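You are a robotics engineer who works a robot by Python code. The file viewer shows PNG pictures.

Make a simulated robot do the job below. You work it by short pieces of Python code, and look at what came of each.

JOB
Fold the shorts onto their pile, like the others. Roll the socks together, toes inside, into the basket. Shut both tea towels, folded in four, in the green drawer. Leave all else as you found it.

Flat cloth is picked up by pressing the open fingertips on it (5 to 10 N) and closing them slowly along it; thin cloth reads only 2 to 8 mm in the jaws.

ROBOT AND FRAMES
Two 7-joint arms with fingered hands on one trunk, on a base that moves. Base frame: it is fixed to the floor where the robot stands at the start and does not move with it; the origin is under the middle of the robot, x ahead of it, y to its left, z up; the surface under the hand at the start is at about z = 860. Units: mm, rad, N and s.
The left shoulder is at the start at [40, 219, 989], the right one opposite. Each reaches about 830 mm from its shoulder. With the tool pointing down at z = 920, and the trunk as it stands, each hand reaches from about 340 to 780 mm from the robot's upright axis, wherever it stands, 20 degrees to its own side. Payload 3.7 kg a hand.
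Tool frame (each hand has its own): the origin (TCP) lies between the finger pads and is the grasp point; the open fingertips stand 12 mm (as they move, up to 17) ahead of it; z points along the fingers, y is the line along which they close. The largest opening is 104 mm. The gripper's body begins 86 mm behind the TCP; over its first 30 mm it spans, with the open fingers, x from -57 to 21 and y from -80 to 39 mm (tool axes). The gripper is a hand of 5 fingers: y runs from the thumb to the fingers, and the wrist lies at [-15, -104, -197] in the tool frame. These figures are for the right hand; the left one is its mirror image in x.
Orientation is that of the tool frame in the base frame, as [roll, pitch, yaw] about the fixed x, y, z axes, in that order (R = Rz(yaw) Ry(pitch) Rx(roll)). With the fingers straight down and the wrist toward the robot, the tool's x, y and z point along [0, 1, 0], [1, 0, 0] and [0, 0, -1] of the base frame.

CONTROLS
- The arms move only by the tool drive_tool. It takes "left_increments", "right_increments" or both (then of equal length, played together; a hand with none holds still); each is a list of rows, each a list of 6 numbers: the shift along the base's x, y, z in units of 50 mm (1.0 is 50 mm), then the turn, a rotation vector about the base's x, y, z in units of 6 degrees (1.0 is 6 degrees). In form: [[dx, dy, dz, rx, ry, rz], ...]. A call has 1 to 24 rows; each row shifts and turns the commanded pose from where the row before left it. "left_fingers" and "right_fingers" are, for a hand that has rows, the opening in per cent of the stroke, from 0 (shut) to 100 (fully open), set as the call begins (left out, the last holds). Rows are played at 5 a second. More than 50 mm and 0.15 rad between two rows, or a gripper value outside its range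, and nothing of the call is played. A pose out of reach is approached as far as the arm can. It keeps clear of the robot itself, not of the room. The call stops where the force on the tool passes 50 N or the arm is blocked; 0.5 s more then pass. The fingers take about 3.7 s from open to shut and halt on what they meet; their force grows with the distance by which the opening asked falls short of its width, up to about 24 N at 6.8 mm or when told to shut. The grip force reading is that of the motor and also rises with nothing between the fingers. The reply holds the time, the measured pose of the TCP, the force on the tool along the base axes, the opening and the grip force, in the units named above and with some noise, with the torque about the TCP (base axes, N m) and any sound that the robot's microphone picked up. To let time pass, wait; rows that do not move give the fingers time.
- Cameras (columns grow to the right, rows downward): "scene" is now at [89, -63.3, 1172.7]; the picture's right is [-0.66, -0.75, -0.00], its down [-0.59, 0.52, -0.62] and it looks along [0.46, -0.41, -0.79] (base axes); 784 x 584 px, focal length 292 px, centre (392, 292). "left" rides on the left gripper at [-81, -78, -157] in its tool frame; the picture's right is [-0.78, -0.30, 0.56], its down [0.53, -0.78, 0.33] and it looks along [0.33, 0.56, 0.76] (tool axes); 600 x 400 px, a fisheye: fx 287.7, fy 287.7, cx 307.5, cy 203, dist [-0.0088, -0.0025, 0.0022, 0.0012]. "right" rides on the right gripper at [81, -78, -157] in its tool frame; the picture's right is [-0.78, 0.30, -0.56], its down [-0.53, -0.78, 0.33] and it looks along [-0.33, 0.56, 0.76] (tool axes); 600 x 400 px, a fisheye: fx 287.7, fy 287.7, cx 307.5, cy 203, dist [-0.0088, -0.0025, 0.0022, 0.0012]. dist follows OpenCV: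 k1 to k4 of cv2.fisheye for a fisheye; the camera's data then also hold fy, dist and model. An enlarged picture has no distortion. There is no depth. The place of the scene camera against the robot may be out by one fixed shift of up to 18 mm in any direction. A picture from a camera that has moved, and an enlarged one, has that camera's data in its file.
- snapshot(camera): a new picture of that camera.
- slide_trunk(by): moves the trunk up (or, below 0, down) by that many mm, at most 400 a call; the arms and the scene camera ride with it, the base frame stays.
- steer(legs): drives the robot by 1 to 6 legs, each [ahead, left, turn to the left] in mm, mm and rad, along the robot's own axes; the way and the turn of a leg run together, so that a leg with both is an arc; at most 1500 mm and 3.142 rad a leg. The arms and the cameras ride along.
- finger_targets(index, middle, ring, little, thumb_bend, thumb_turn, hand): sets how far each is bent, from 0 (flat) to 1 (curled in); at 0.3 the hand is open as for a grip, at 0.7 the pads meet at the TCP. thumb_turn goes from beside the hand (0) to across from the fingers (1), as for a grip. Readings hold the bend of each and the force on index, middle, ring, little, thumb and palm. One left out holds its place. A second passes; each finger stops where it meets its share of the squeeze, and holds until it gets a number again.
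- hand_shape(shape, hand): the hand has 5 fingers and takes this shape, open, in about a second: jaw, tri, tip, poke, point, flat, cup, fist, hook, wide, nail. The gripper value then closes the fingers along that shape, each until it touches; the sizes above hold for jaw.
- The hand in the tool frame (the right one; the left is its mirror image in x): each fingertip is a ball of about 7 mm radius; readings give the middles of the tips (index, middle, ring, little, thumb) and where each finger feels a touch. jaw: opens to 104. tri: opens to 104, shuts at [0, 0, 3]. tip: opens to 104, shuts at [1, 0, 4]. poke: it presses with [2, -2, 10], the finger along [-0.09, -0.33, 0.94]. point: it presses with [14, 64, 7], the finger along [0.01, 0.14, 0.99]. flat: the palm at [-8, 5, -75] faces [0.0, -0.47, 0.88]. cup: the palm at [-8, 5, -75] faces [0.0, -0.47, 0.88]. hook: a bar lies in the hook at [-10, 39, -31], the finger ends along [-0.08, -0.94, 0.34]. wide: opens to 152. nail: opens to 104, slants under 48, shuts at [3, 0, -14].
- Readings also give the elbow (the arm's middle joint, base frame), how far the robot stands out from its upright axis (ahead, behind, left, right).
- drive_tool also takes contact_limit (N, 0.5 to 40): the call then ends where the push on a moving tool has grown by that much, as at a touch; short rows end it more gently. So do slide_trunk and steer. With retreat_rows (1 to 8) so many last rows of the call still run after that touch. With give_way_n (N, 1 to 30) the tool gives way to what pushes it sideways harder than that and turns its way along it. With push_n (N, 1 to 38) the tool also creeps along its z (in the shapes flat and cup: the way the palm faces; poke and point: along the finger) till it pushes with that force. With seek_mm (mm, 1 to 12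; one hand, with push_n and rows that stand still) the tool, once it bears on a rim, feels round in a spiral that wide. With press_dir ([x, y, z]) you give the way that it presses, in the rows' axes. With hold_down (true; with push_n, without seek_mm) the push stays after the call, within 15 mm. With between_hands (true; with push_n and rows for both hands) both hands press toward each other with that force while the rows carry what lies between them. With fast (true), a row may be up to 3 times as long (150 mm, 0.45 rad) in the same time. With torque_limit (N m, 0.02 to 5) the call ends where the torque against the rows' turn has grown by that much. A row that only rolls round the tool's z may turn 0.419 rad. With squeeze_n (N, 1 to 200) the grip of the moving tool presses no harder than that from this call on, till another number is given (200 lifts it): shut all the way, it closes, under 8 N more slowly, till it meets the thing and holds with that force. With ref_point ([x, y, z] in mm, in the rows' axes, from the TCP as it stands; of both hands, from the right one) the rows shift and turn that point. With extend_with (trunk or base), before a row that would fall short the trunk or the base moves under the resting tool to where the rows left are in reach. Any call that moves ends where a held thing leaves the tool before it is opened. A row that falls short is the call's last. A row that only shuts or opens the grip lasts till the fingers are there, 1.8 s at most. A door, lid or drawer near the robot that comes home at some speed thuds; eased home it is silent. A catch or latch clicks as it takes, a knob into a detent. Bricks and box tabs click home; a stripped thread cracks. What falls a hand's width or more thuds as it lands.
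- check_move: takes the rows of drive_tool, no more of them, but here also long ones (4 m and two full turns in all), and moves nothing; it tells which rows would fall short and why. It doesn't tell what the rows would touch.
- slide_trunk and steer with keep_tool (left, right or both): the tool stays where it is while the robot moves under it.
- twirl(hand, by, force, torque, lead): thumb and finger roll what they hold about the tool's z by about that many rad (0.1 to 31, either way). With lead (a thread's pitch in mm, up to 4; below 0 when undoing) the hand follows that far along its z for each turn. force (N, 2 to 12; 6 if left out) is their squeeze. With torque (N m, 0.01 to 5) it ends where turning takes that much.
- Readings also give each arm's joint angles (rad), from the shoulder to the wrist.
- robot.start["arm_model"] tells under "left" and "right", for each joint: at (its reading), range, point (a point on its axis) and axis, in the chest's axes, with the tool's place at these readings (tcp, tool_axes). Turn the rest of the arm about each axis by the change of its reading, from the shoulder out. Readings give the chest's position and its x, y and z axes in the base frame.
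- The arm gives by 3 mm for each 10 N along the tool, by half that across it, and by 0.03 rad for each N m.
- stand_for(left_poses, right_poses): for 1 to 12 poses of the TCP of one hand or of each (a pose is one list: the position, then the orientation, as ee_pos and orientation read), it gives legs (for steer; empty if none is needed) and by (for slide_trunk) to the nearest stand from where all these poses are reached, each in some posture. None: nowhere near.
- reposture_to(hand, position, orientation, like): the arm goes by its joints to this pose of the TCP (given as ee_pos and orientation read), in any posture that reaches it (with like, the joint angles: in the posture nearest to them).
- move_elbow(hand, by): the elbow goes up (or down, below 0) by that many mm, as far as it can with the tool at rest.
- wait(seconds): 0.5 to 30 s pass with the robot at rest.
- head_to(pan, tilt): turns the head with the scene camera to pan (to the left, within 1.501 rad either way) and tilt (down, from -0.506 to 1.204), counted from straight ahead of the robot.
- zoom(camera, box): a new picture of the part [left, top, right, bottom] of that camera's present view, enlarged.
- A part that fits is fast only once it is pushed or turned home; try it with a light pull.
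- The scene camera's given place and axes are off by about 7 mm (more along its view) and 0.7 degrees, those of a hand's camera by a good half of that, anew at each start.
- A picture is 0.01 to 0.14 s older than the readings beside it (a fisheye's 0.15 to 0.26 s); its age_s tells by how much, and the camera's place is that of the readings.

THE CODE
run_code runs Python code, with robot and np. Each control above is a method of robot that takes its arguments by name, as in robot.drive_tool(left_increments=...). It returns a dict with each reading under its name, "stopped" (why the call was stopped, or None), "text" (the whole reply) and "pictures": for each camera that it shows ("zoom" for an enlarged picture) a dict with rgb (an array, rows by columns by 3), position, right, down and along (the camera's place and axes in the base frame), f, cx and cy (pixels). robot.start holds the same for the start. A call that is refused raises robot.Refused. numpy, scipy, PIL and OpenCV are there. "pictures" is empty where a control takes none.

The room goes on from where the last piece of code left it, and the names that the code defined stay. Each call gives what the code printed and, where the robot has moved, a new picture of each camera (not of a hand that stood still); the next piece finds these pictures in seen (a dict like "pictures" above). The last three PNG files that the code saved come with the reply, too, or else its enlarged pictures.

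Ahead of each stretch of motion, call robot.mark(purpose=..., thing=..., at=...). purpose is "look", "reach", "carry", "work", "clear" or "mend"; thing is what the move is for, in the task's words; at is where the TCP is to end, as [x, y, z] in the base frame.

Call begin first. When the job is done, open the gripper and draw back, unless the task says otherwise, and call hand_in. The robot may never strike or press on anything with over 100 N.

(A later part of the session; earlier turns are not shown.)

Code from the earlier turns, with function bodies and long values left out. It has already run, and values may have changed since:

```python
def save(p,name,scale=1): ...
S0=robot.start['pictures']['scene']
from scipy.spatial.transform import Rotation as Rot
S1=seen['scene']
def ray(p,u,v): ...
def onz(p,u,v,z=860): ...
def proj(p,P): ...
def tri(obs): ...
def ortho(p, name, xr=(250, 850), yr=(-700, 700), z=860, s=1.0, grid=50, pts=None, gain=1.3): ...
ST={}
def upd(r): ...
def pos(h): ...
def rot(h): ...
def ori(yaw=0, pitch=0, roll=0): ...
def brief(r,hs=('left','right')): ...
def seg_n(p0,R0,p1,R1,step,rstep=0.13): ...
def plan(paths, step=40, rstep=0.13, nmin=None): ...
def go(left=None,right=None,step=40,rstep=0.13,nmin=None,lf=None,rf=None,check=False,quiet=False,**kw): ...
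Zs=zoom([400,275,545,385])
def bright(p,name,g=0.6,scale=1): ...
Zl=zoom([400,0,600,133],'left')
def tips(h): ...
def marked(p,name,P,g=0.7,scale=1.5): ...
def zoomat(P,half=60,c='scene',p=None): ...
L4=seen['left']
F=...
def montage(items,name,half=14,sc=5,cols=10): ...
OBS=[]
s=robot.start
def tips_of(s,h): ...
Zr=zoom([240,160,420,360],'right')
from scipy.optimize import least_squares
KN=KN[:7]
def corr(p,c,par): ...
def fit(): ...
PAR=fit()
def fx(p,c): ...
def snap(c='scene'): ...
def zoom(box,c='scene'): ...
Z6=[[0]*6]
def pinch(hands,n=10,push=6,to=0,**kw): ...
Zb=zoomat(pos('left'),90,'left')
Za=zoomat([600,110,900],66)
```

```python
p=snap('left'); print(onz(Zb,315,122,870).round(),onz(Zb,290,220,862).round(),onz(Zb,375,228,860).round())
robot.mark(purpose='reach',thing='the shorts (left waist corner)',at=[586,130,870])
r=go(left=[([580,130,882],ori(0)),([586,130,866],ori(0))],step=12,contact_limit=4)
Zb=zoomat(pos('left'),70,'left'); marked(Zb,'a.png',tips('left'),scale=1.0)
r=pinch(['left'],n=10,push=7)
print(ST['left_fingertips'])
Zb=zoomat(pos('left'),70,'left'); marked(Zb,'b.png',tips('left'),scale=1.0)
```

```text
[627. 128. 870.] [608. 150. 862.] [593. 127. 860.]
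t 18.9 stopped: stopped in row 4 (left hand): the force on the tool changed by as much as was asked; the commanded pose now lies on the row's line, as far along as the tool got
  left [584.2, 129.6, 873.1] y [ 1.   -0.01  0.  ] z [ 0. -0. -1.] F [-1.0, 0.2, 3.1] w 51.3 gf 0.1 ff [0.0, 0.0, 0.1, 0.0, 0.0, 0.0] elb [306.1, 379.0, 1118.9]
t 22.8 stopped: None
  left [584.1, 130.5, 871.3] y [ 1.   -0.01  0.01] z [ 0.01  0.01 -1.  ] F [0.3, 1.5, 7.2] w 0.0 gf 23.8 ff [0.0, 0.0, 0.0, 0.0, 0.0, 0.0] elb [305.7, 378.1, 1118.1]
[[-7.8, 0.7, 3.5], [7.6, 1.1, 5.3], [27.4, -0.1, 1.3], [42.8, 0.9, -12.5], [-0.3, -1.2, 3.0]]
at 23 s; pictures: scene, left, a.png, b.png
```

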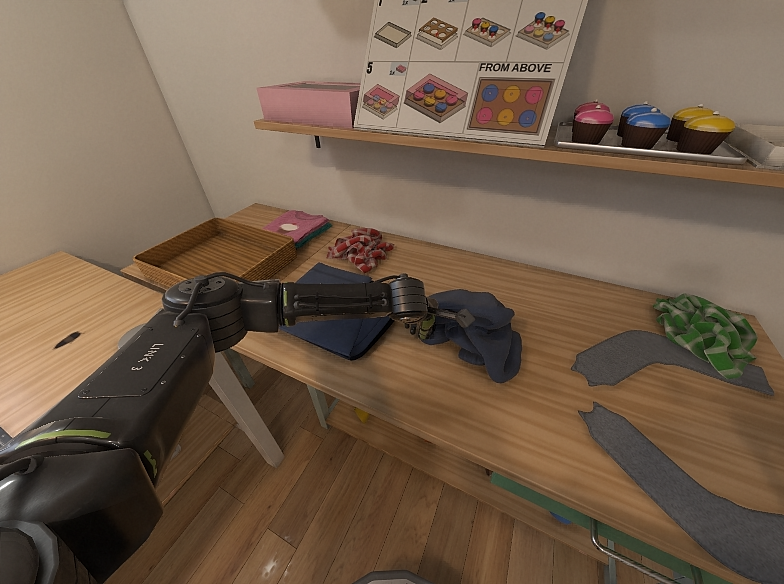

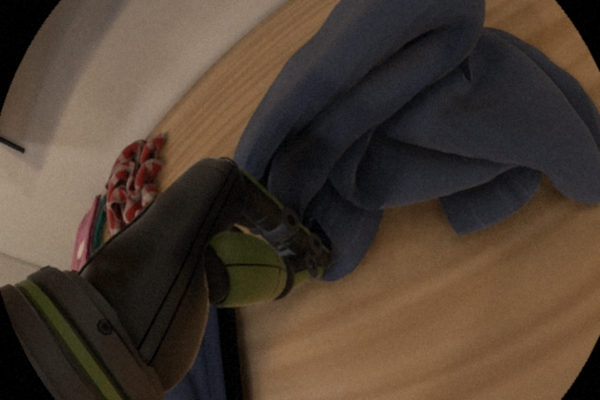

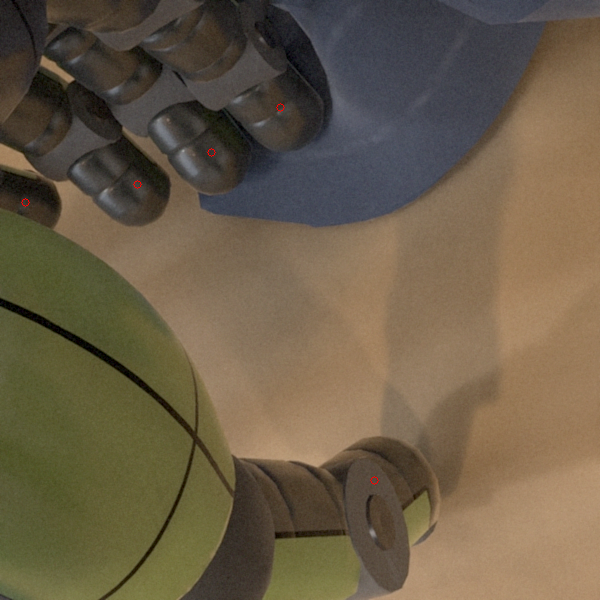

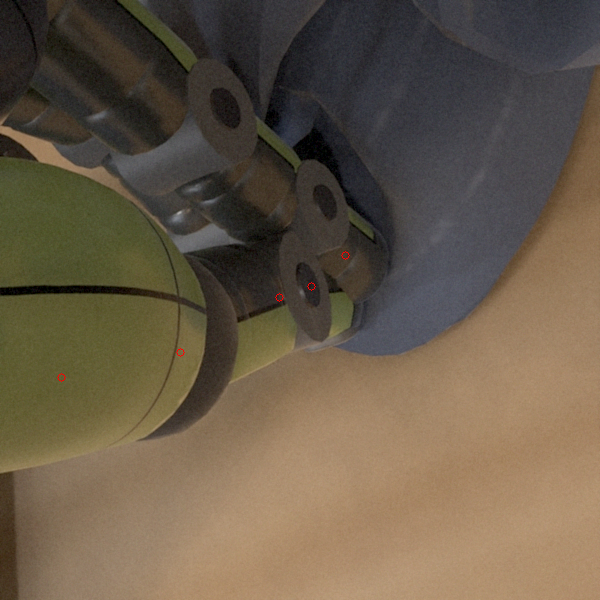

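```python
robot.mark(purpose='work',thing='the shorts (lift the corner)',at=[584,131,900])
r=go(left=([584,131,900],ori(0)),step=10)
Zb=zoomat(pos('left'),70,'left'); marked(Zb,'b.png',tips('left'),scale=1.0)
Za=zoomat([590,110,880],66); marked(Za,'a.png',tips('left'),scale=1.0)
print(r['text'])
```

```text
t 23.9 stopped: None
  left [583.6, 131.0, 895.3] y [ 1.    0.   -0.01] z [-0.01 -0.   -1.  ] F [0.1, -0.2, -0.2] w 0.0 gf 15.7 ff [0.1, 0.0, 0.0, 0.0, 0.0, 0.0] elb [306.0, 381.9, 1129.1]
t: 23.9
left_ee_pos: [583.6, 131.0, 895.3]
left_orientation: [-3.136, 0.002, 1.574]
left_ft_force: [0.1, -0.2, -0.2]
left_ft_torque: [0.02, 0.01, 0.01]
left_grip_width: 0.0
left_grip_force: 15.7
left_shape: jaw
left_bend: [0.7, 0.71, 0.71, 0.71, 0.7, 1.0]
left_finger forces: [0.1, 0.0, 0.0, 0.0, 0.0, 0.0]
left_fingertips: [[-6.7, 4.4, 3.6], [9.9, 3.5, 3.8], [26.9, 2.7, 1.4], [43.2, 3.8, -11.9], [0.8, -3.7, 3.1]]
left_joint angles: [1.349, 0.602, -1.557, 1.599, 0.799, -1.155, 1.166]
left_elbow: [306.0, 381.9, 1129.1]
right_ee_pos: [316.5, -452.1, 1080.5]
right_orientation: [-3.135, -0.007, 1.572]
right_ft_force: [0.1, -0.2, 0.0]
right_ft_torque: [0.02, 0.02, 0.0]
right_grip_width: 103.6
right_grip_force: 0.1
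right_shape: jaw
right_bend: [0.3, 0.3, 0.3, 0.3, 0.3, 0.97]
right_finger forces: [0.0, 0.0, 0.0, 0.0, 0.0, 0.1]
right_fingertips: [[6.1, 57.5, 3.3], [-11.0, 59.6, 4.4], [-27.9, 59.0, 0.2], [-43.1, 57.0, -19.4], [-0.4, -59.0, 2.3]]
right_joint angles: [0.675, 2.29, -0.784, 2.192, 1.988, -0.651, 0.094]
right_elbow: [-73.0, -467.0, 1351.9]
left joints allow a turn about the tool's z of: [1.92, -1.92]
trunk travel left (down, up): [-425.0, 46.0]
robot x, y, heading: [-1.1, 0.4, 0.005]
stands out: [630.0, 330.0, 450.0, 540.0]
chest position: [1.6, -1.5, 1187.8]
chest axes: [[1.0, 0.0, -0.0013], [0.0, 1.0, 0.0012], [0.0013, -0.0012, 1.0]]
head pan, tilt: [0.351, 0.7]
at 24 s; pictures: scene, left, b.png, a.png
```

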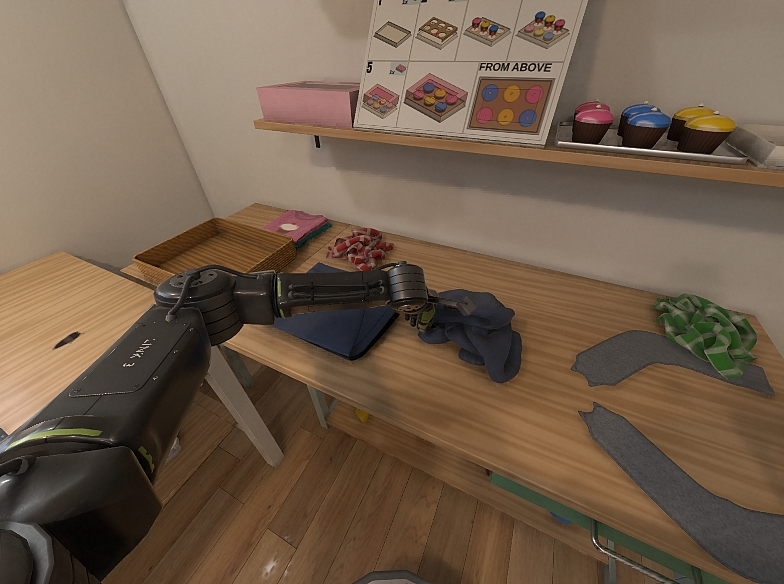

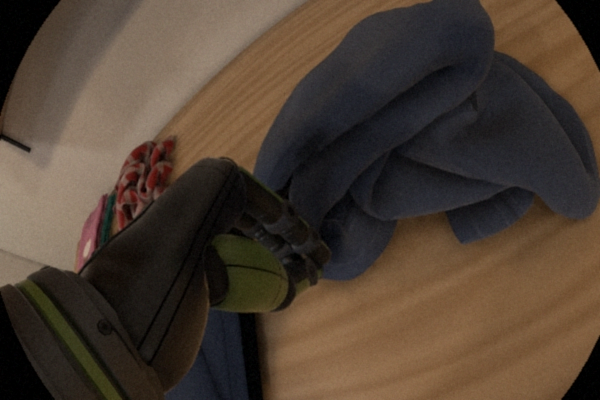

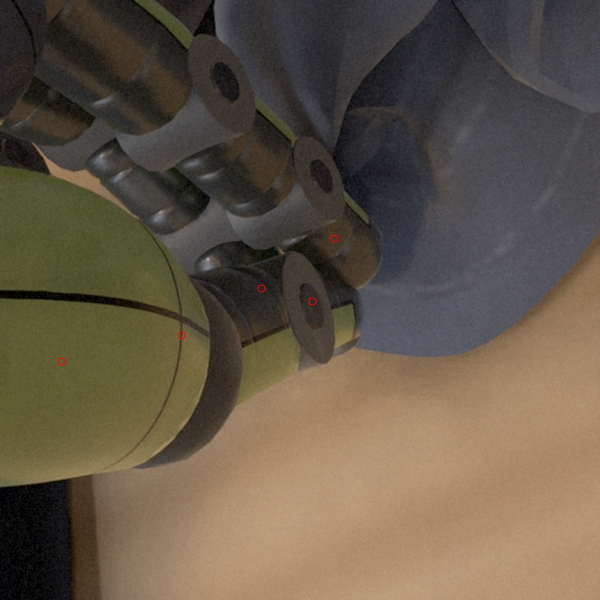

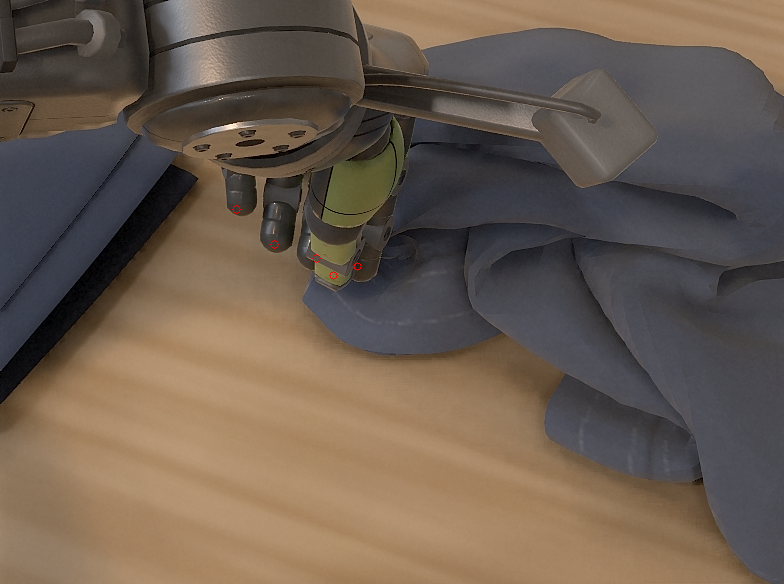

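```python
for u,v in [(304,298),(340,342),(400,354),(460,350),(500,333),(400,250),(468,290),(385,278)]: print((u,v),onz(Za,u,v,862).round())
ortho(Za,'a.png',xr=(500,720),yr=(-40,200),s=4,z=863,gain=2,grid=20)
go(left=([590,118,900],ori(-70)),check=True)
```

```text
(304, 298) [591. 146. 862.]
(340, 342) [573. 126. 862.]
(400, 354) [575. 102. 862.]
(460, 350) [585.  80. 862.]
(500, 333) [599.  67. 862.]
(400, 250) [630. 115. 862.]
(468, 290) [618.  84. 862.]
(385, 278) [613. 117. 862.]
n 10 every row is in reach
left fingertips at the last pose, as now bent (base frame): [[582.0, 116.0, 899.0], [599.0, 120.0, 898.0], [615.0, 125.0, 901.0], [630.0, 129.0, 914.0], [589.0, 126.0, 900.0]]
at 25 s; pictures: scene, a.png
```

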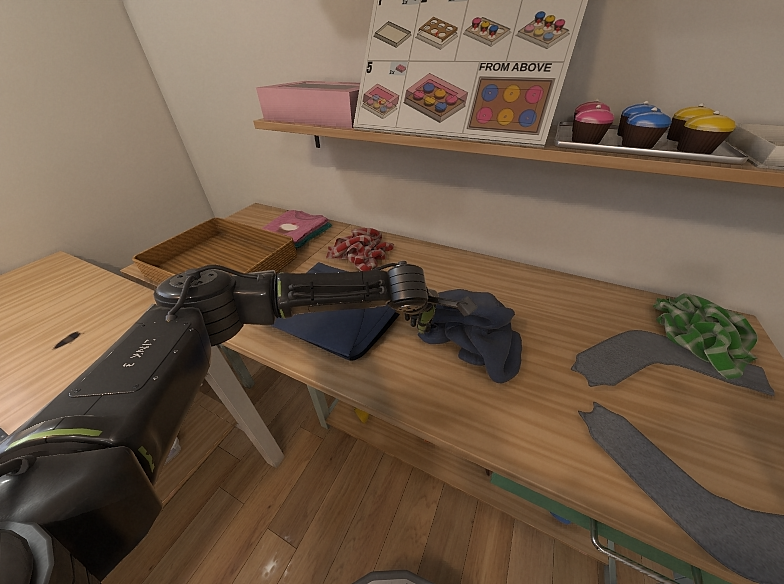

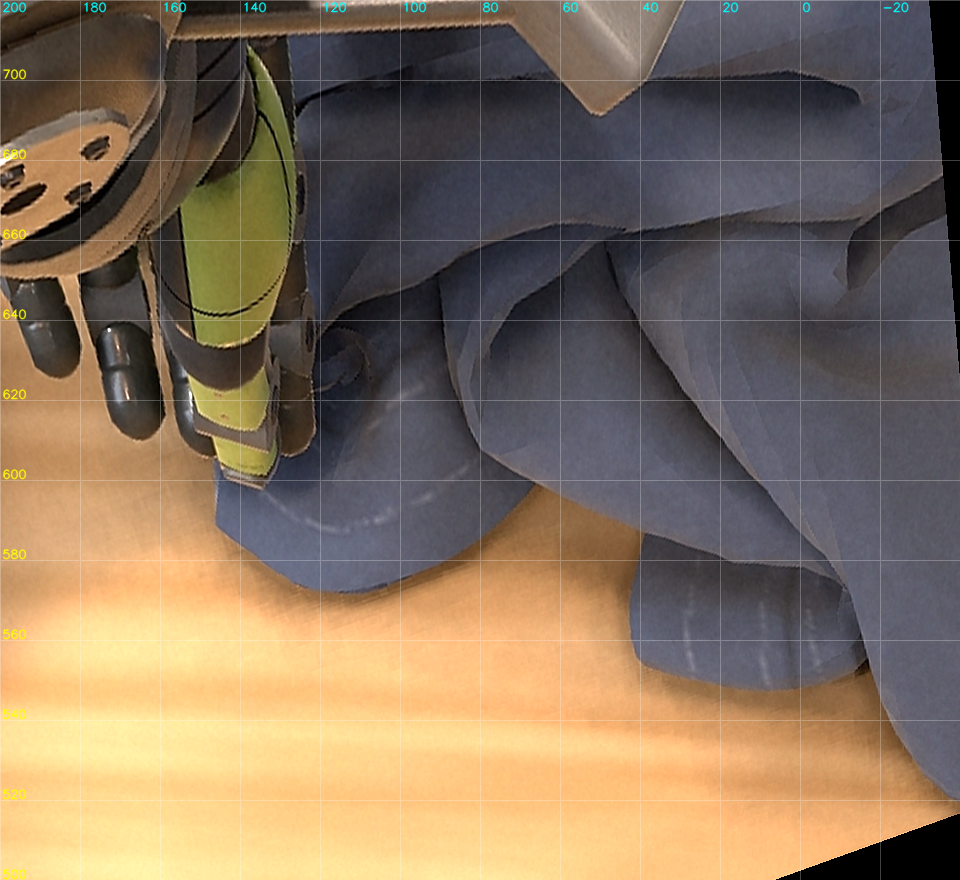

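```python
robot.mark(purpose='mend',thing='the shorts (left waist corner)',at=[600,113,872])
r=go(left=[([596,122,903],ori(-50)),([599,114,892],ori(-75))],step=20,lf=37)
Zb=zoomat(pos('left'),70,'left'); marked(Zb,'a.png',tips('left'),scale=1.0)
print(tips('left').round())
marked(Zb,'a.png',np.vstack([tips('left'),np.c_[tips('left')[:,:2],np.full(5,861)]]),scale=1.0)
```

```text
t 28.9 stopped: None
  left [597.8, 114.9, 892.7] y [ 0.26 -0.97  0.  ] z [-0. -0. -1.] F [0.3, 0.7, 0.6] w 39.2 gf 0.1 ff [0.0, 0.0, 0.0, 0.0, 0.0, 0.1] elb [321.1, 348.9, 1117.0]
[[599.  88. 889.]
 [615.  92. 889.]
 [632.  96. 893.]
 [646.  98. 905.]
 [590. 142. 890.]]
at 29 s; pictures: scene, left, a.png
```

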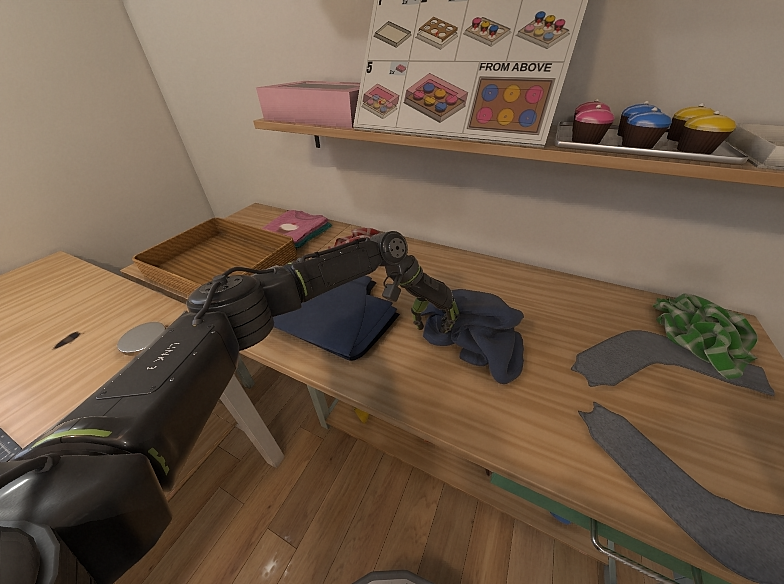

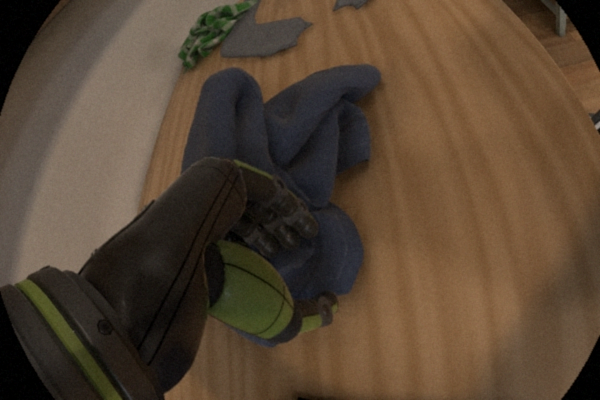

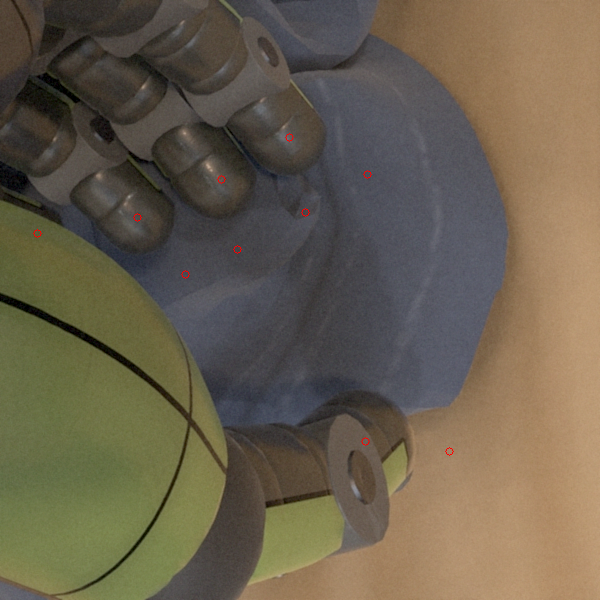

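```python
def olook(c,P,half=100,name='a.png',z=861,s=4,grid=20,pts=None,gain=1.8,zh=None):
    p=snap(c)
    if zh: p=[p,zoomat(P,zh,c,p)]
    return ortho(p,name,xr=(P[0]-half,P[0]+half),yr=(P[1]-half,P[1]+half),z=z,s=s,grid=grid,pts=pts,gain=gain)
olook('left',[590,100,861],100,pts=tips('left'),zh=80);
```

```text
at 32 s; pictures: a.png
```

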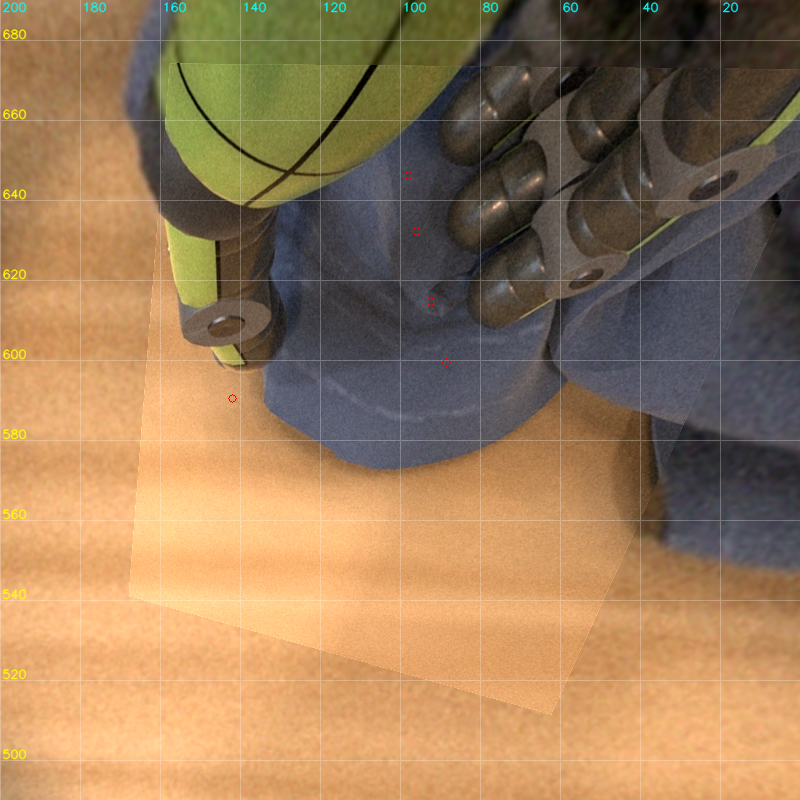

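```python
def cop(h):
    F=np.array(ST[h+'_ft_force']);T=np.array(ST[h+'_ft_torque'])*1000
    if abs(F[2])<1: return None
    rz=-11
    r_=np.array([(rz*F[0]-T[1])/F[2],(T[0]+rz*F[1])/F[2],0]); return rot(h).inv().apply(r_)[:2].round()
robot.mark(purpose='reach',thing='the shorts (left waist corner)',at=[594,101,872])
r=go(left=[([594,103,880],ori(-85,2)),([594,101,866],ori(-85,2))],step=10,lf=28,contact_limit=5)
print(cop('left'),ST['left_ft_torque'],ST['left_fingertips'])
olook('left',[590,100,861],100,pts=tips('left'),zh=80);
```

```text
t 33.4 stopped: stopped in row 4 (left hand): the force on the tool changed by as much as was asked; the commanded pose now lies on the row's line, as far along as the tool got
  left [595.1, 102.4, 878.6] y [ 0.09 -1.    0.03] z [ 0.01 -0.03 -1.  ] F [-0.2, 1.2, 3.3] w 29.7 gf 0.0 ff [0.0, 0.1, 0.0, 0.1, 0.0, 0.0] elb [328.0, 324.8, 1105.0]
[13. 32.] [-0.09, -0.05, 0.04] [[-6.0, 20.8, 3.7], [11.0, 22.0, 3.3], [26.9, 23.0, -0.3], [41.8, 23.6, -12.1], [0.0, -21.7, 2.9]]
at 34 s; pictures: scene, left, a.png
```

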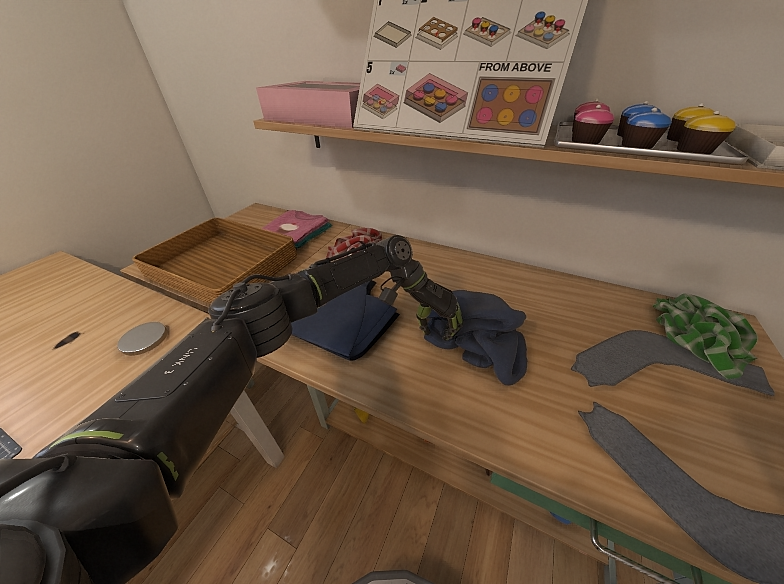

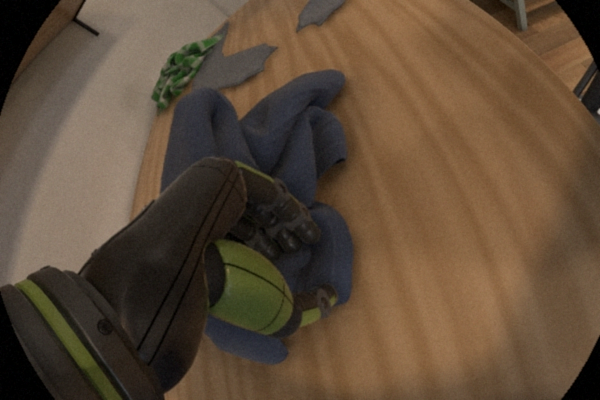

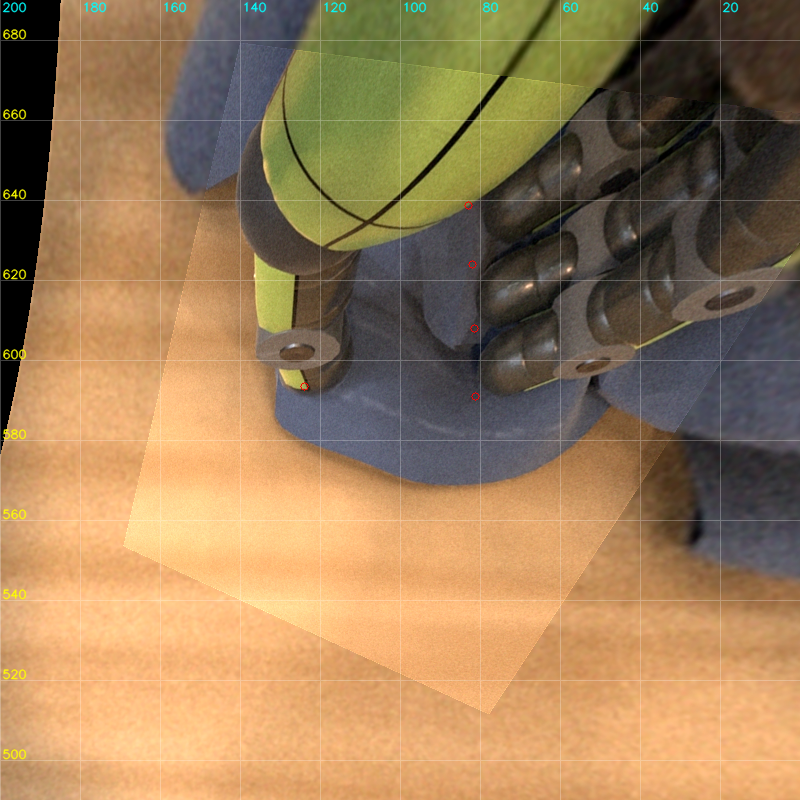

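```python
r=go(left=([594.5,101.5,875],ori(-85,8,0)),nmin=3,push_n=8)
print(cop('left'),ST['left_ft_torque'],ST['left_fingertips'])
```

```text
t 35.5 stopped: None
  left [594.5, 101.7, 875.2] y [ 0.08 -0.99  0.14] z [ 0.01 -0.14 -0.99] F [0.5, 1.3, 5.9] w 29.7 gf 0.1 ff [0.2, 0.0, 0.0, 0.0, 0.0, 0.0] elb [321.9, 329.2, 1091.0]
[15.  9.] [-0.03, -0.1, 0.05] [[-6.0, 20.8, 3.7], [11.0, 20.8, 4.2], [27.5, 21.7, 0.5], [42.1, 24.8, -12.0], [0.0, -21.7, 2.9]]
at 36 s; pictures: scene, left
```

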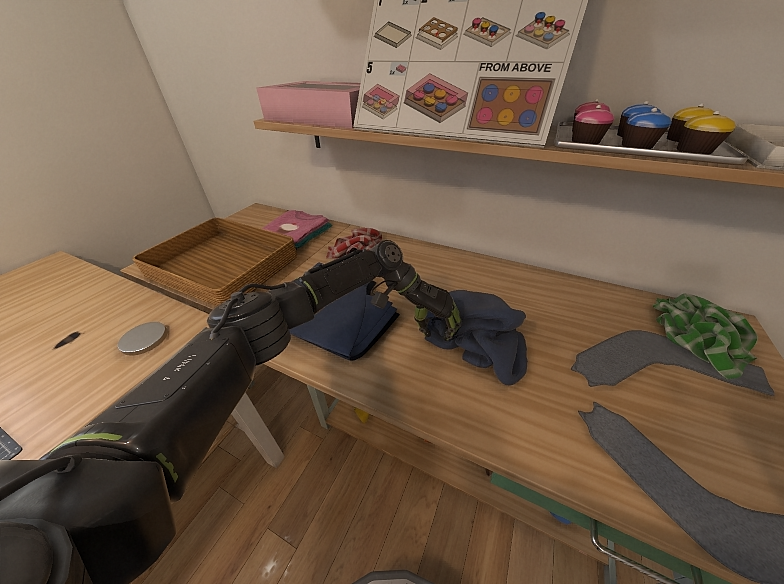

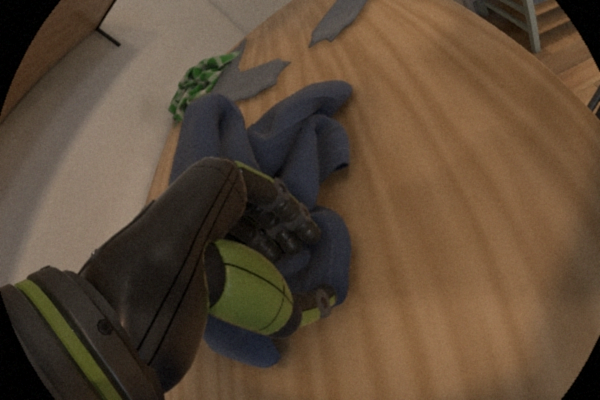

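```python
r=pinch(['left'],n=7,push=8)
print(cop('left'),ST['left_fingertips'])
Zb=zoomat(pos('left'),70,'left'); bright(Zb,'b.png')
```

```text
t 38.8 stopped: None
  left [593.7, 99.5, 874.4] y [ 0.08 -0.99  0.14] z [ 0.01 -0.14 -0.99] F [-0.2, -0.7, 7.9] w 0.0 gf 23.9 ff [0.0, 0.0, 0.0, 0.0, 0.1, 0.0] elb [322.3, 329.0, 1090.0]
[19.  8.] [[-4.1, -2.1, 2.1], [11.8, 9.9, 3.6], [27.0, 3.8, -0.3], [42.1, 4.7, -12.0], [4.6, 5.9, -1.3]]
at 39 s; pictures: scene, left, b.png
```

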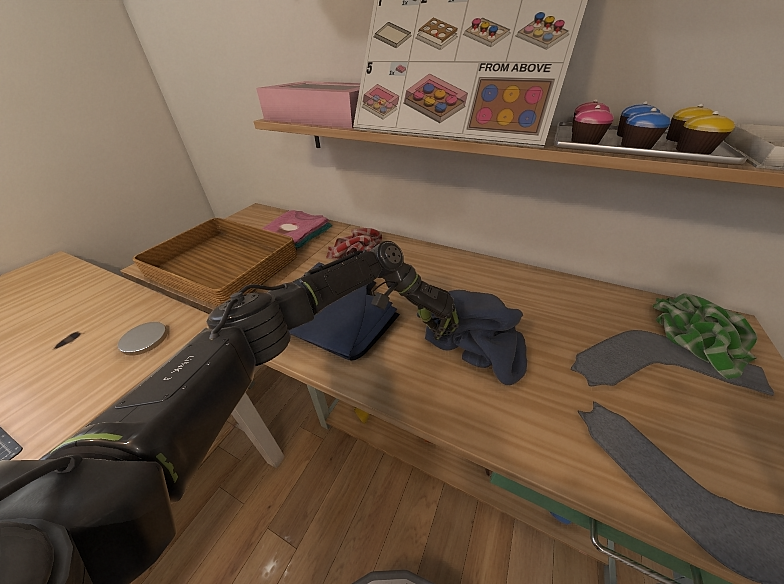

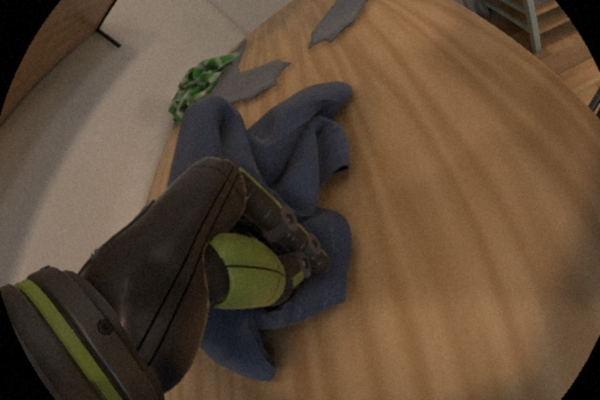

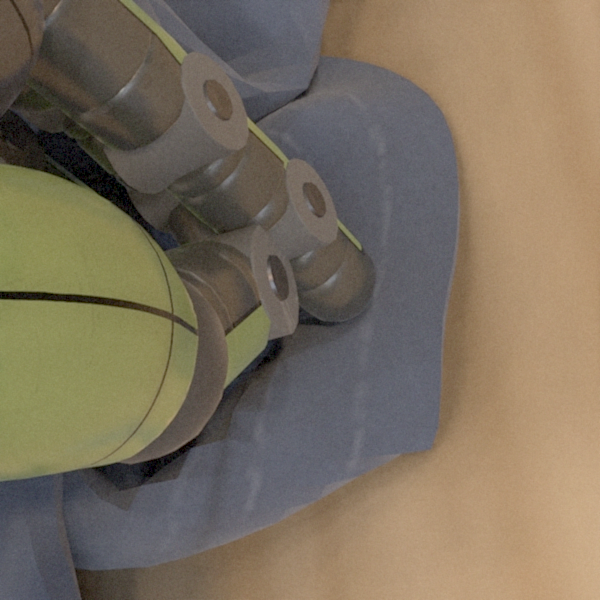

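```python
robot.mark(purpose='work',thing='the shorts (lift the corner)',at=[590,108,905])
r=go(left=([592,104,905],ori(-85,8)),step=12)
print(ST['left_fingertips'])
Zb=zoomat(pos('left'),90,'left'); bright(Zb,'b.png')
Za=zoomat([620,60,880],66); bright(Za,'a.png',scale=1.3)
```

```text
t 40.0 stopped: None
  left [591.7, 105.8, 900.1] y [ 0.09 -0.99  0.13] z [ 0.01 -0.13 -0.99] F [-0.3, 0.1, 0.1] w 0.0 gf 12.8 ff [0.1, 0.0, 0.0, 0.0, 0.0, 0.1] elb [320.0, 341.1, 1101.1]
[[-4.1, -2.1, 2.1], [11.4, 10.3, 3.0], [27.1, 0.2, -0.7], [42.1, 4.7, -12.0], [4.6, 5.9, -1.3]]
at 40 s; pictures: scene, left, b.png, a.png
```

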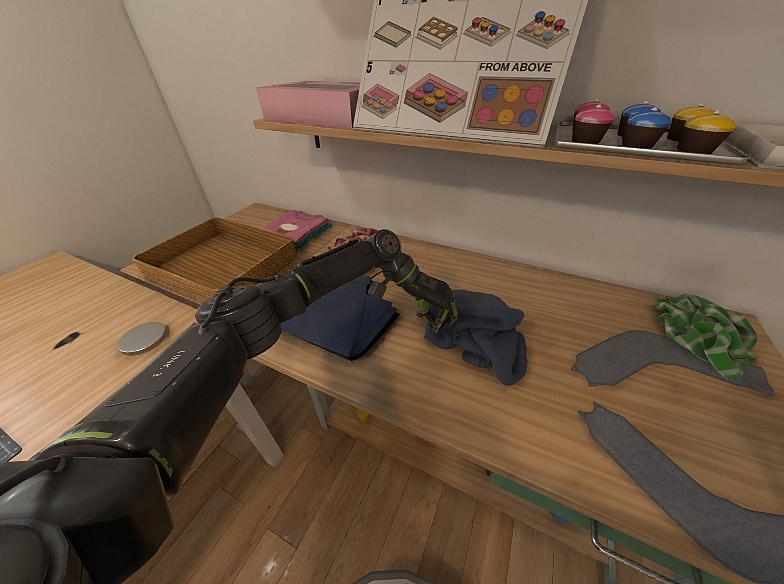

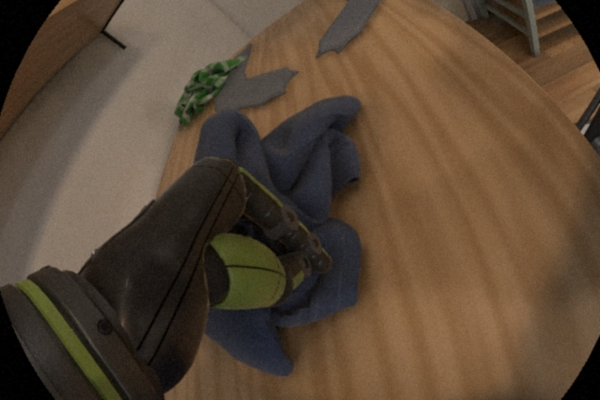

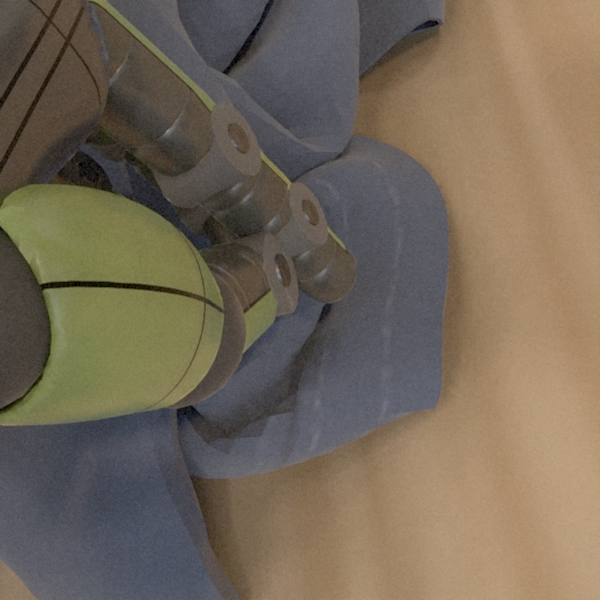

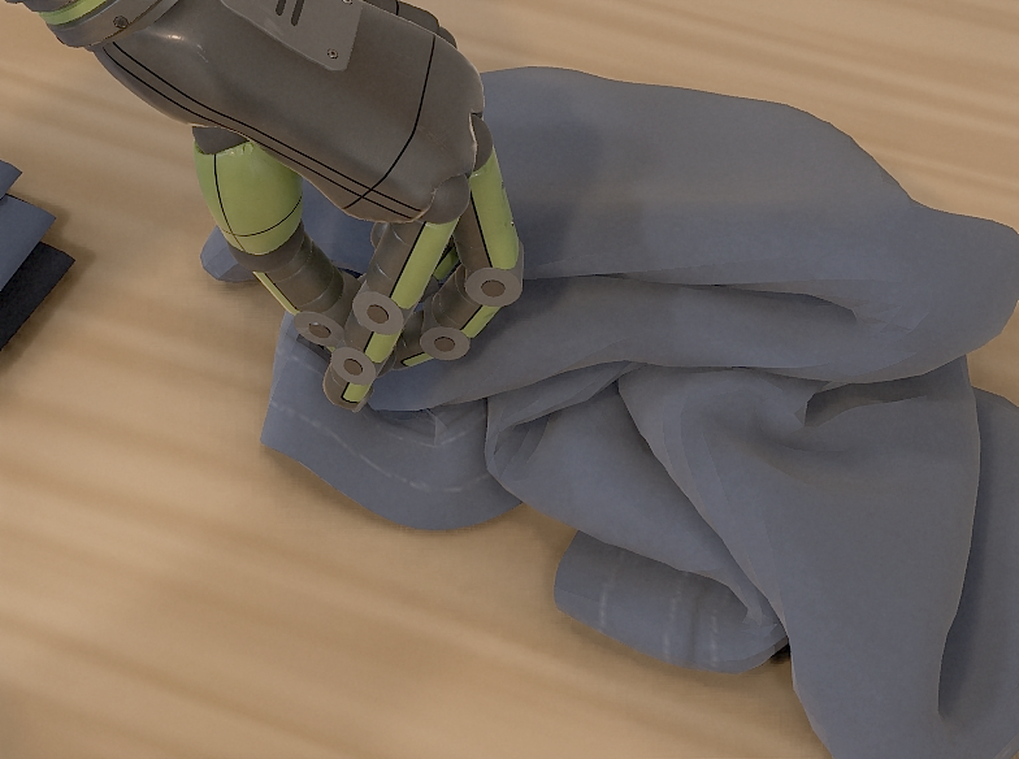

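```python
print('corner',tri([(Za,261/1.3,441/1.3),(Zb,438,407)]))
print('B',tri([(Za,557/1.3,605/1.3),(Zb,443,24)]))
print(tips('left').round())
print(ST['left_bend'])
Za=zoomat([600,100,885],35); marked(Za,'a.png',tips('left'),scale=1.3)
```

```text
corner (array([586.5, 129.8, 859.4]), array([1.4, 1.4]))
B (array([552.2,  32.1, 864. ]), array([0.8, 0.8]))
[[587. 107. 898.]
 [604.  96. 898.]
 [619. 108. 901.]
 [634. 106. 912.]
 [597. 101. 902.]]
[0.72, 0.67, 0.72, 0.71, 0.7, 1.0]
at 40 s; pictures: a.png
```

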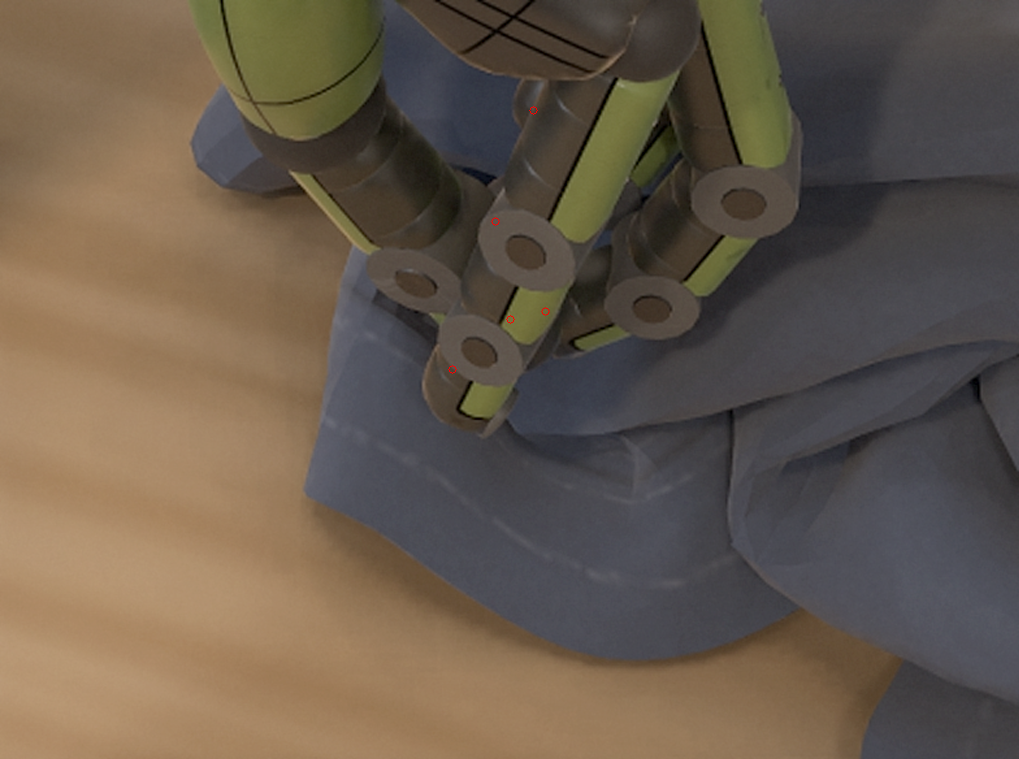

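```python
robot.mark(purpose='work',thing='the shorts (open the heap)',at=[560,190,1010])
r=go(left=[([588,120,950],ori(-80,8)),([560,190,1010],ori(-70,8))],step=20)
print(ST['left_fingertips'])
Za=zoomat([600,80,920],90); bright(Za,'a.png',scale=1.3)
```

```text
t 42.9 stopped: None
  left [559.4, 189.7, 1010.1] y [ 0.34 -0.93  0.13] z [ 0.05 -0.13 -0.99] F [-0.1, 0.0, 0.2] w 0.0 gf 3.1 ff [0.0, 0.0, 0.1, 0.0, 0.0, 0.1] elb [265.1, 440.0, 1149.1]
[[-8.4, -0.7, 3.3], [11.5, 12.2, 4.0], [27.8, 3.0, -0.1], [41.8, 6.3, -12.6], [3.5, 1.2, 0.6]]
at 43 s; pictures: scene, left, a.png
```

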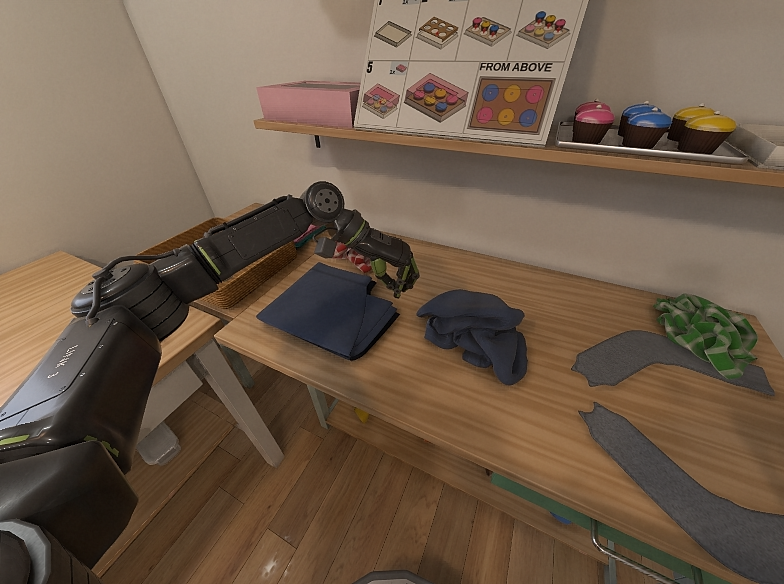

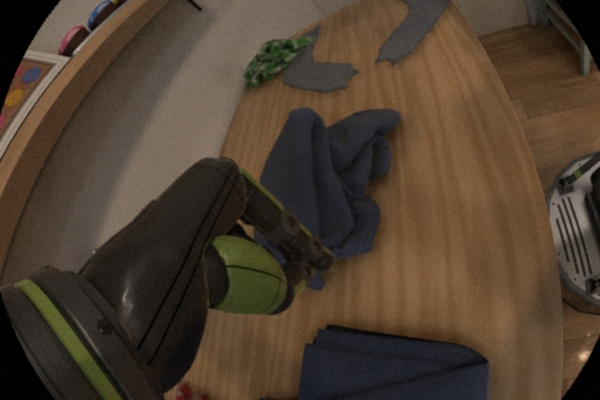

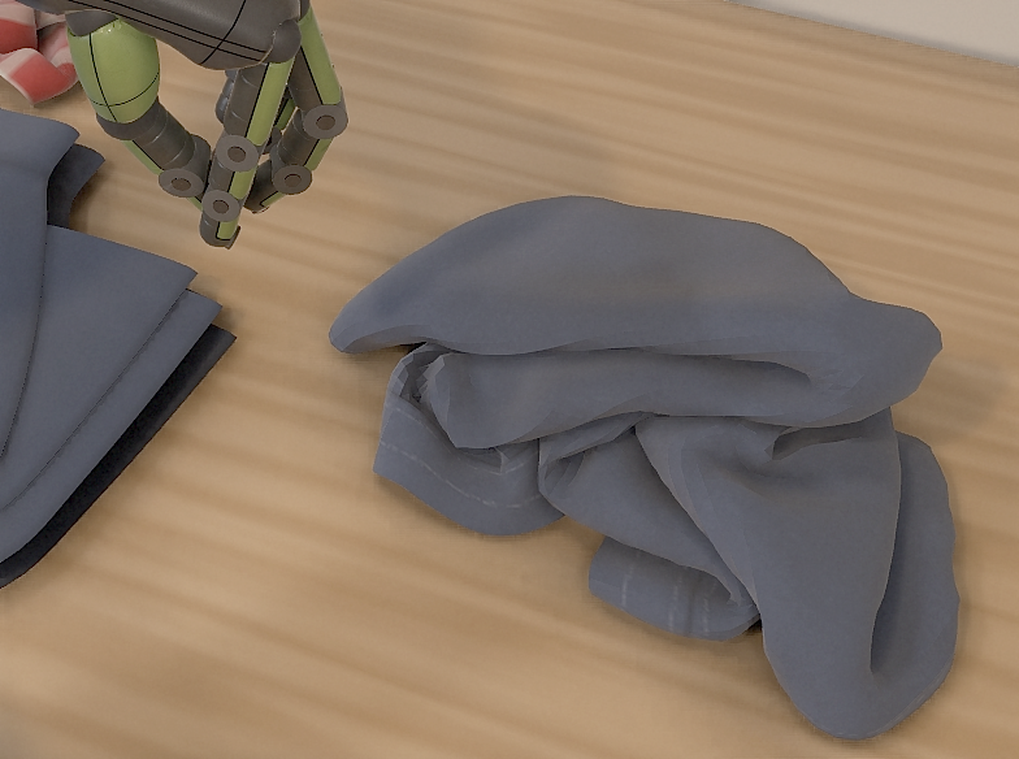

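```python
Zb=zoomat([600,90,880],50,'left'); bright(Zb,'b.png')
ortho(Za,'a.png',xr=(480,720),yr=(-100,200),s=3.5,z=862,gain=2,grid=20);
```

```text
at 43 s; pictures: b.png, a.png
```

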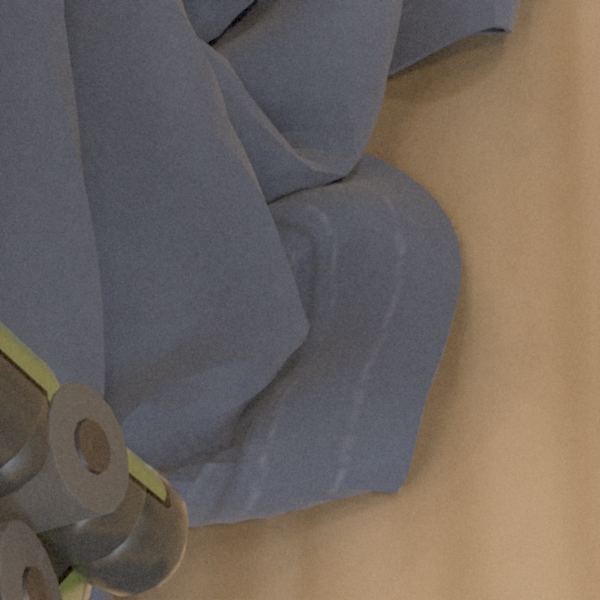

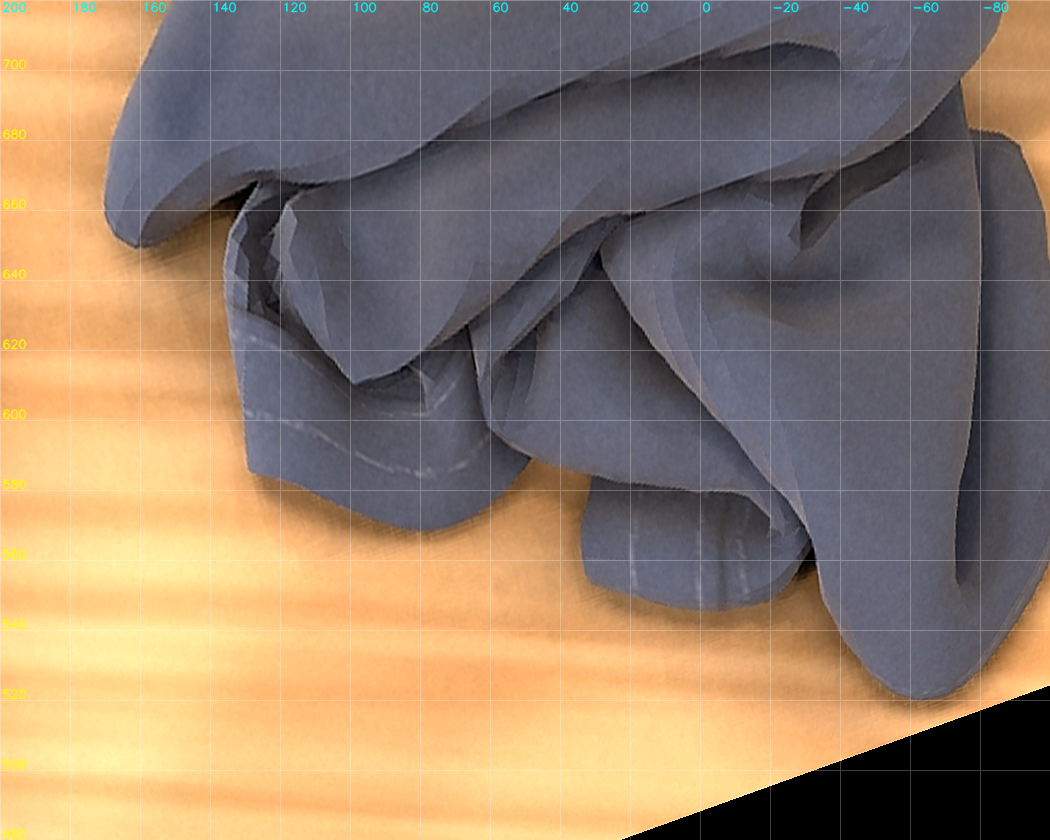

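```python
def tcp_for(h,P,R,tool_pt):
    return np.array(P,float)-R.apply(np.array(tool_pt,float))
Rl=ori(-10,-10)
fp=np.array([2.5,33,4.0])
t1=tcp_for('left',[596,112,905],Rl,fp); t2=tcp_for('left',[599,112,880],Rl,fp); t3=tcp_for('left',[603,112,864],Rl,fp)
robot.mark(purpose='reach',thing='the shorts (left waist corner)',at=t3.round().tolist())
r=go(left=[(t1,Rl)],step=30,lf=50)
r=go(left=[(t2,Rl),(t3,Rl)],step=10,contact_limit=4)
print(tips('left').round(),cop('left'))
olook('left',[590,100,861],100,pts=tips('left'),zh=80);
```

```text
t 45.2 stopped: None
  left [564.3, 114.9, 914.7] y [ 0.97 -0.16 -0.16] z [-0.16  0.03 -0.99] F [-0.2, 0.0, -0.2] w 52.8 gf 0.0 ff [0.0, 0.0, 0.1, 0.0, 0.0, 0.1] elb [316.0, 373.1, 1152.0]
t 47.5 stopped: stopped in row 5 (left hand): the force on the tool changed by as much as was asked; the commanded pose now lies on the row's line, as far along as the tool got
  left [570.3, 115.1, 880.3] y [ 0.97 -0.17 -0.17] z [-0.17  0.03 -0.99] F [-1.2, 0.6, 2.9] w 51.3 gf 0.0 ff [0.0, 0.0, 0.0, 0.0, 0.0, 0.1] elb [317.2, 366.0, 1133.1]
[[600. 103. 871.]
 [603. 121. 870.]
 [608. 137. 875.]
 [614. 149. 886.]
 [536. 121. 883.]] [-0. 49.]
at 48 s; pictures: scene, left, a.png
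```

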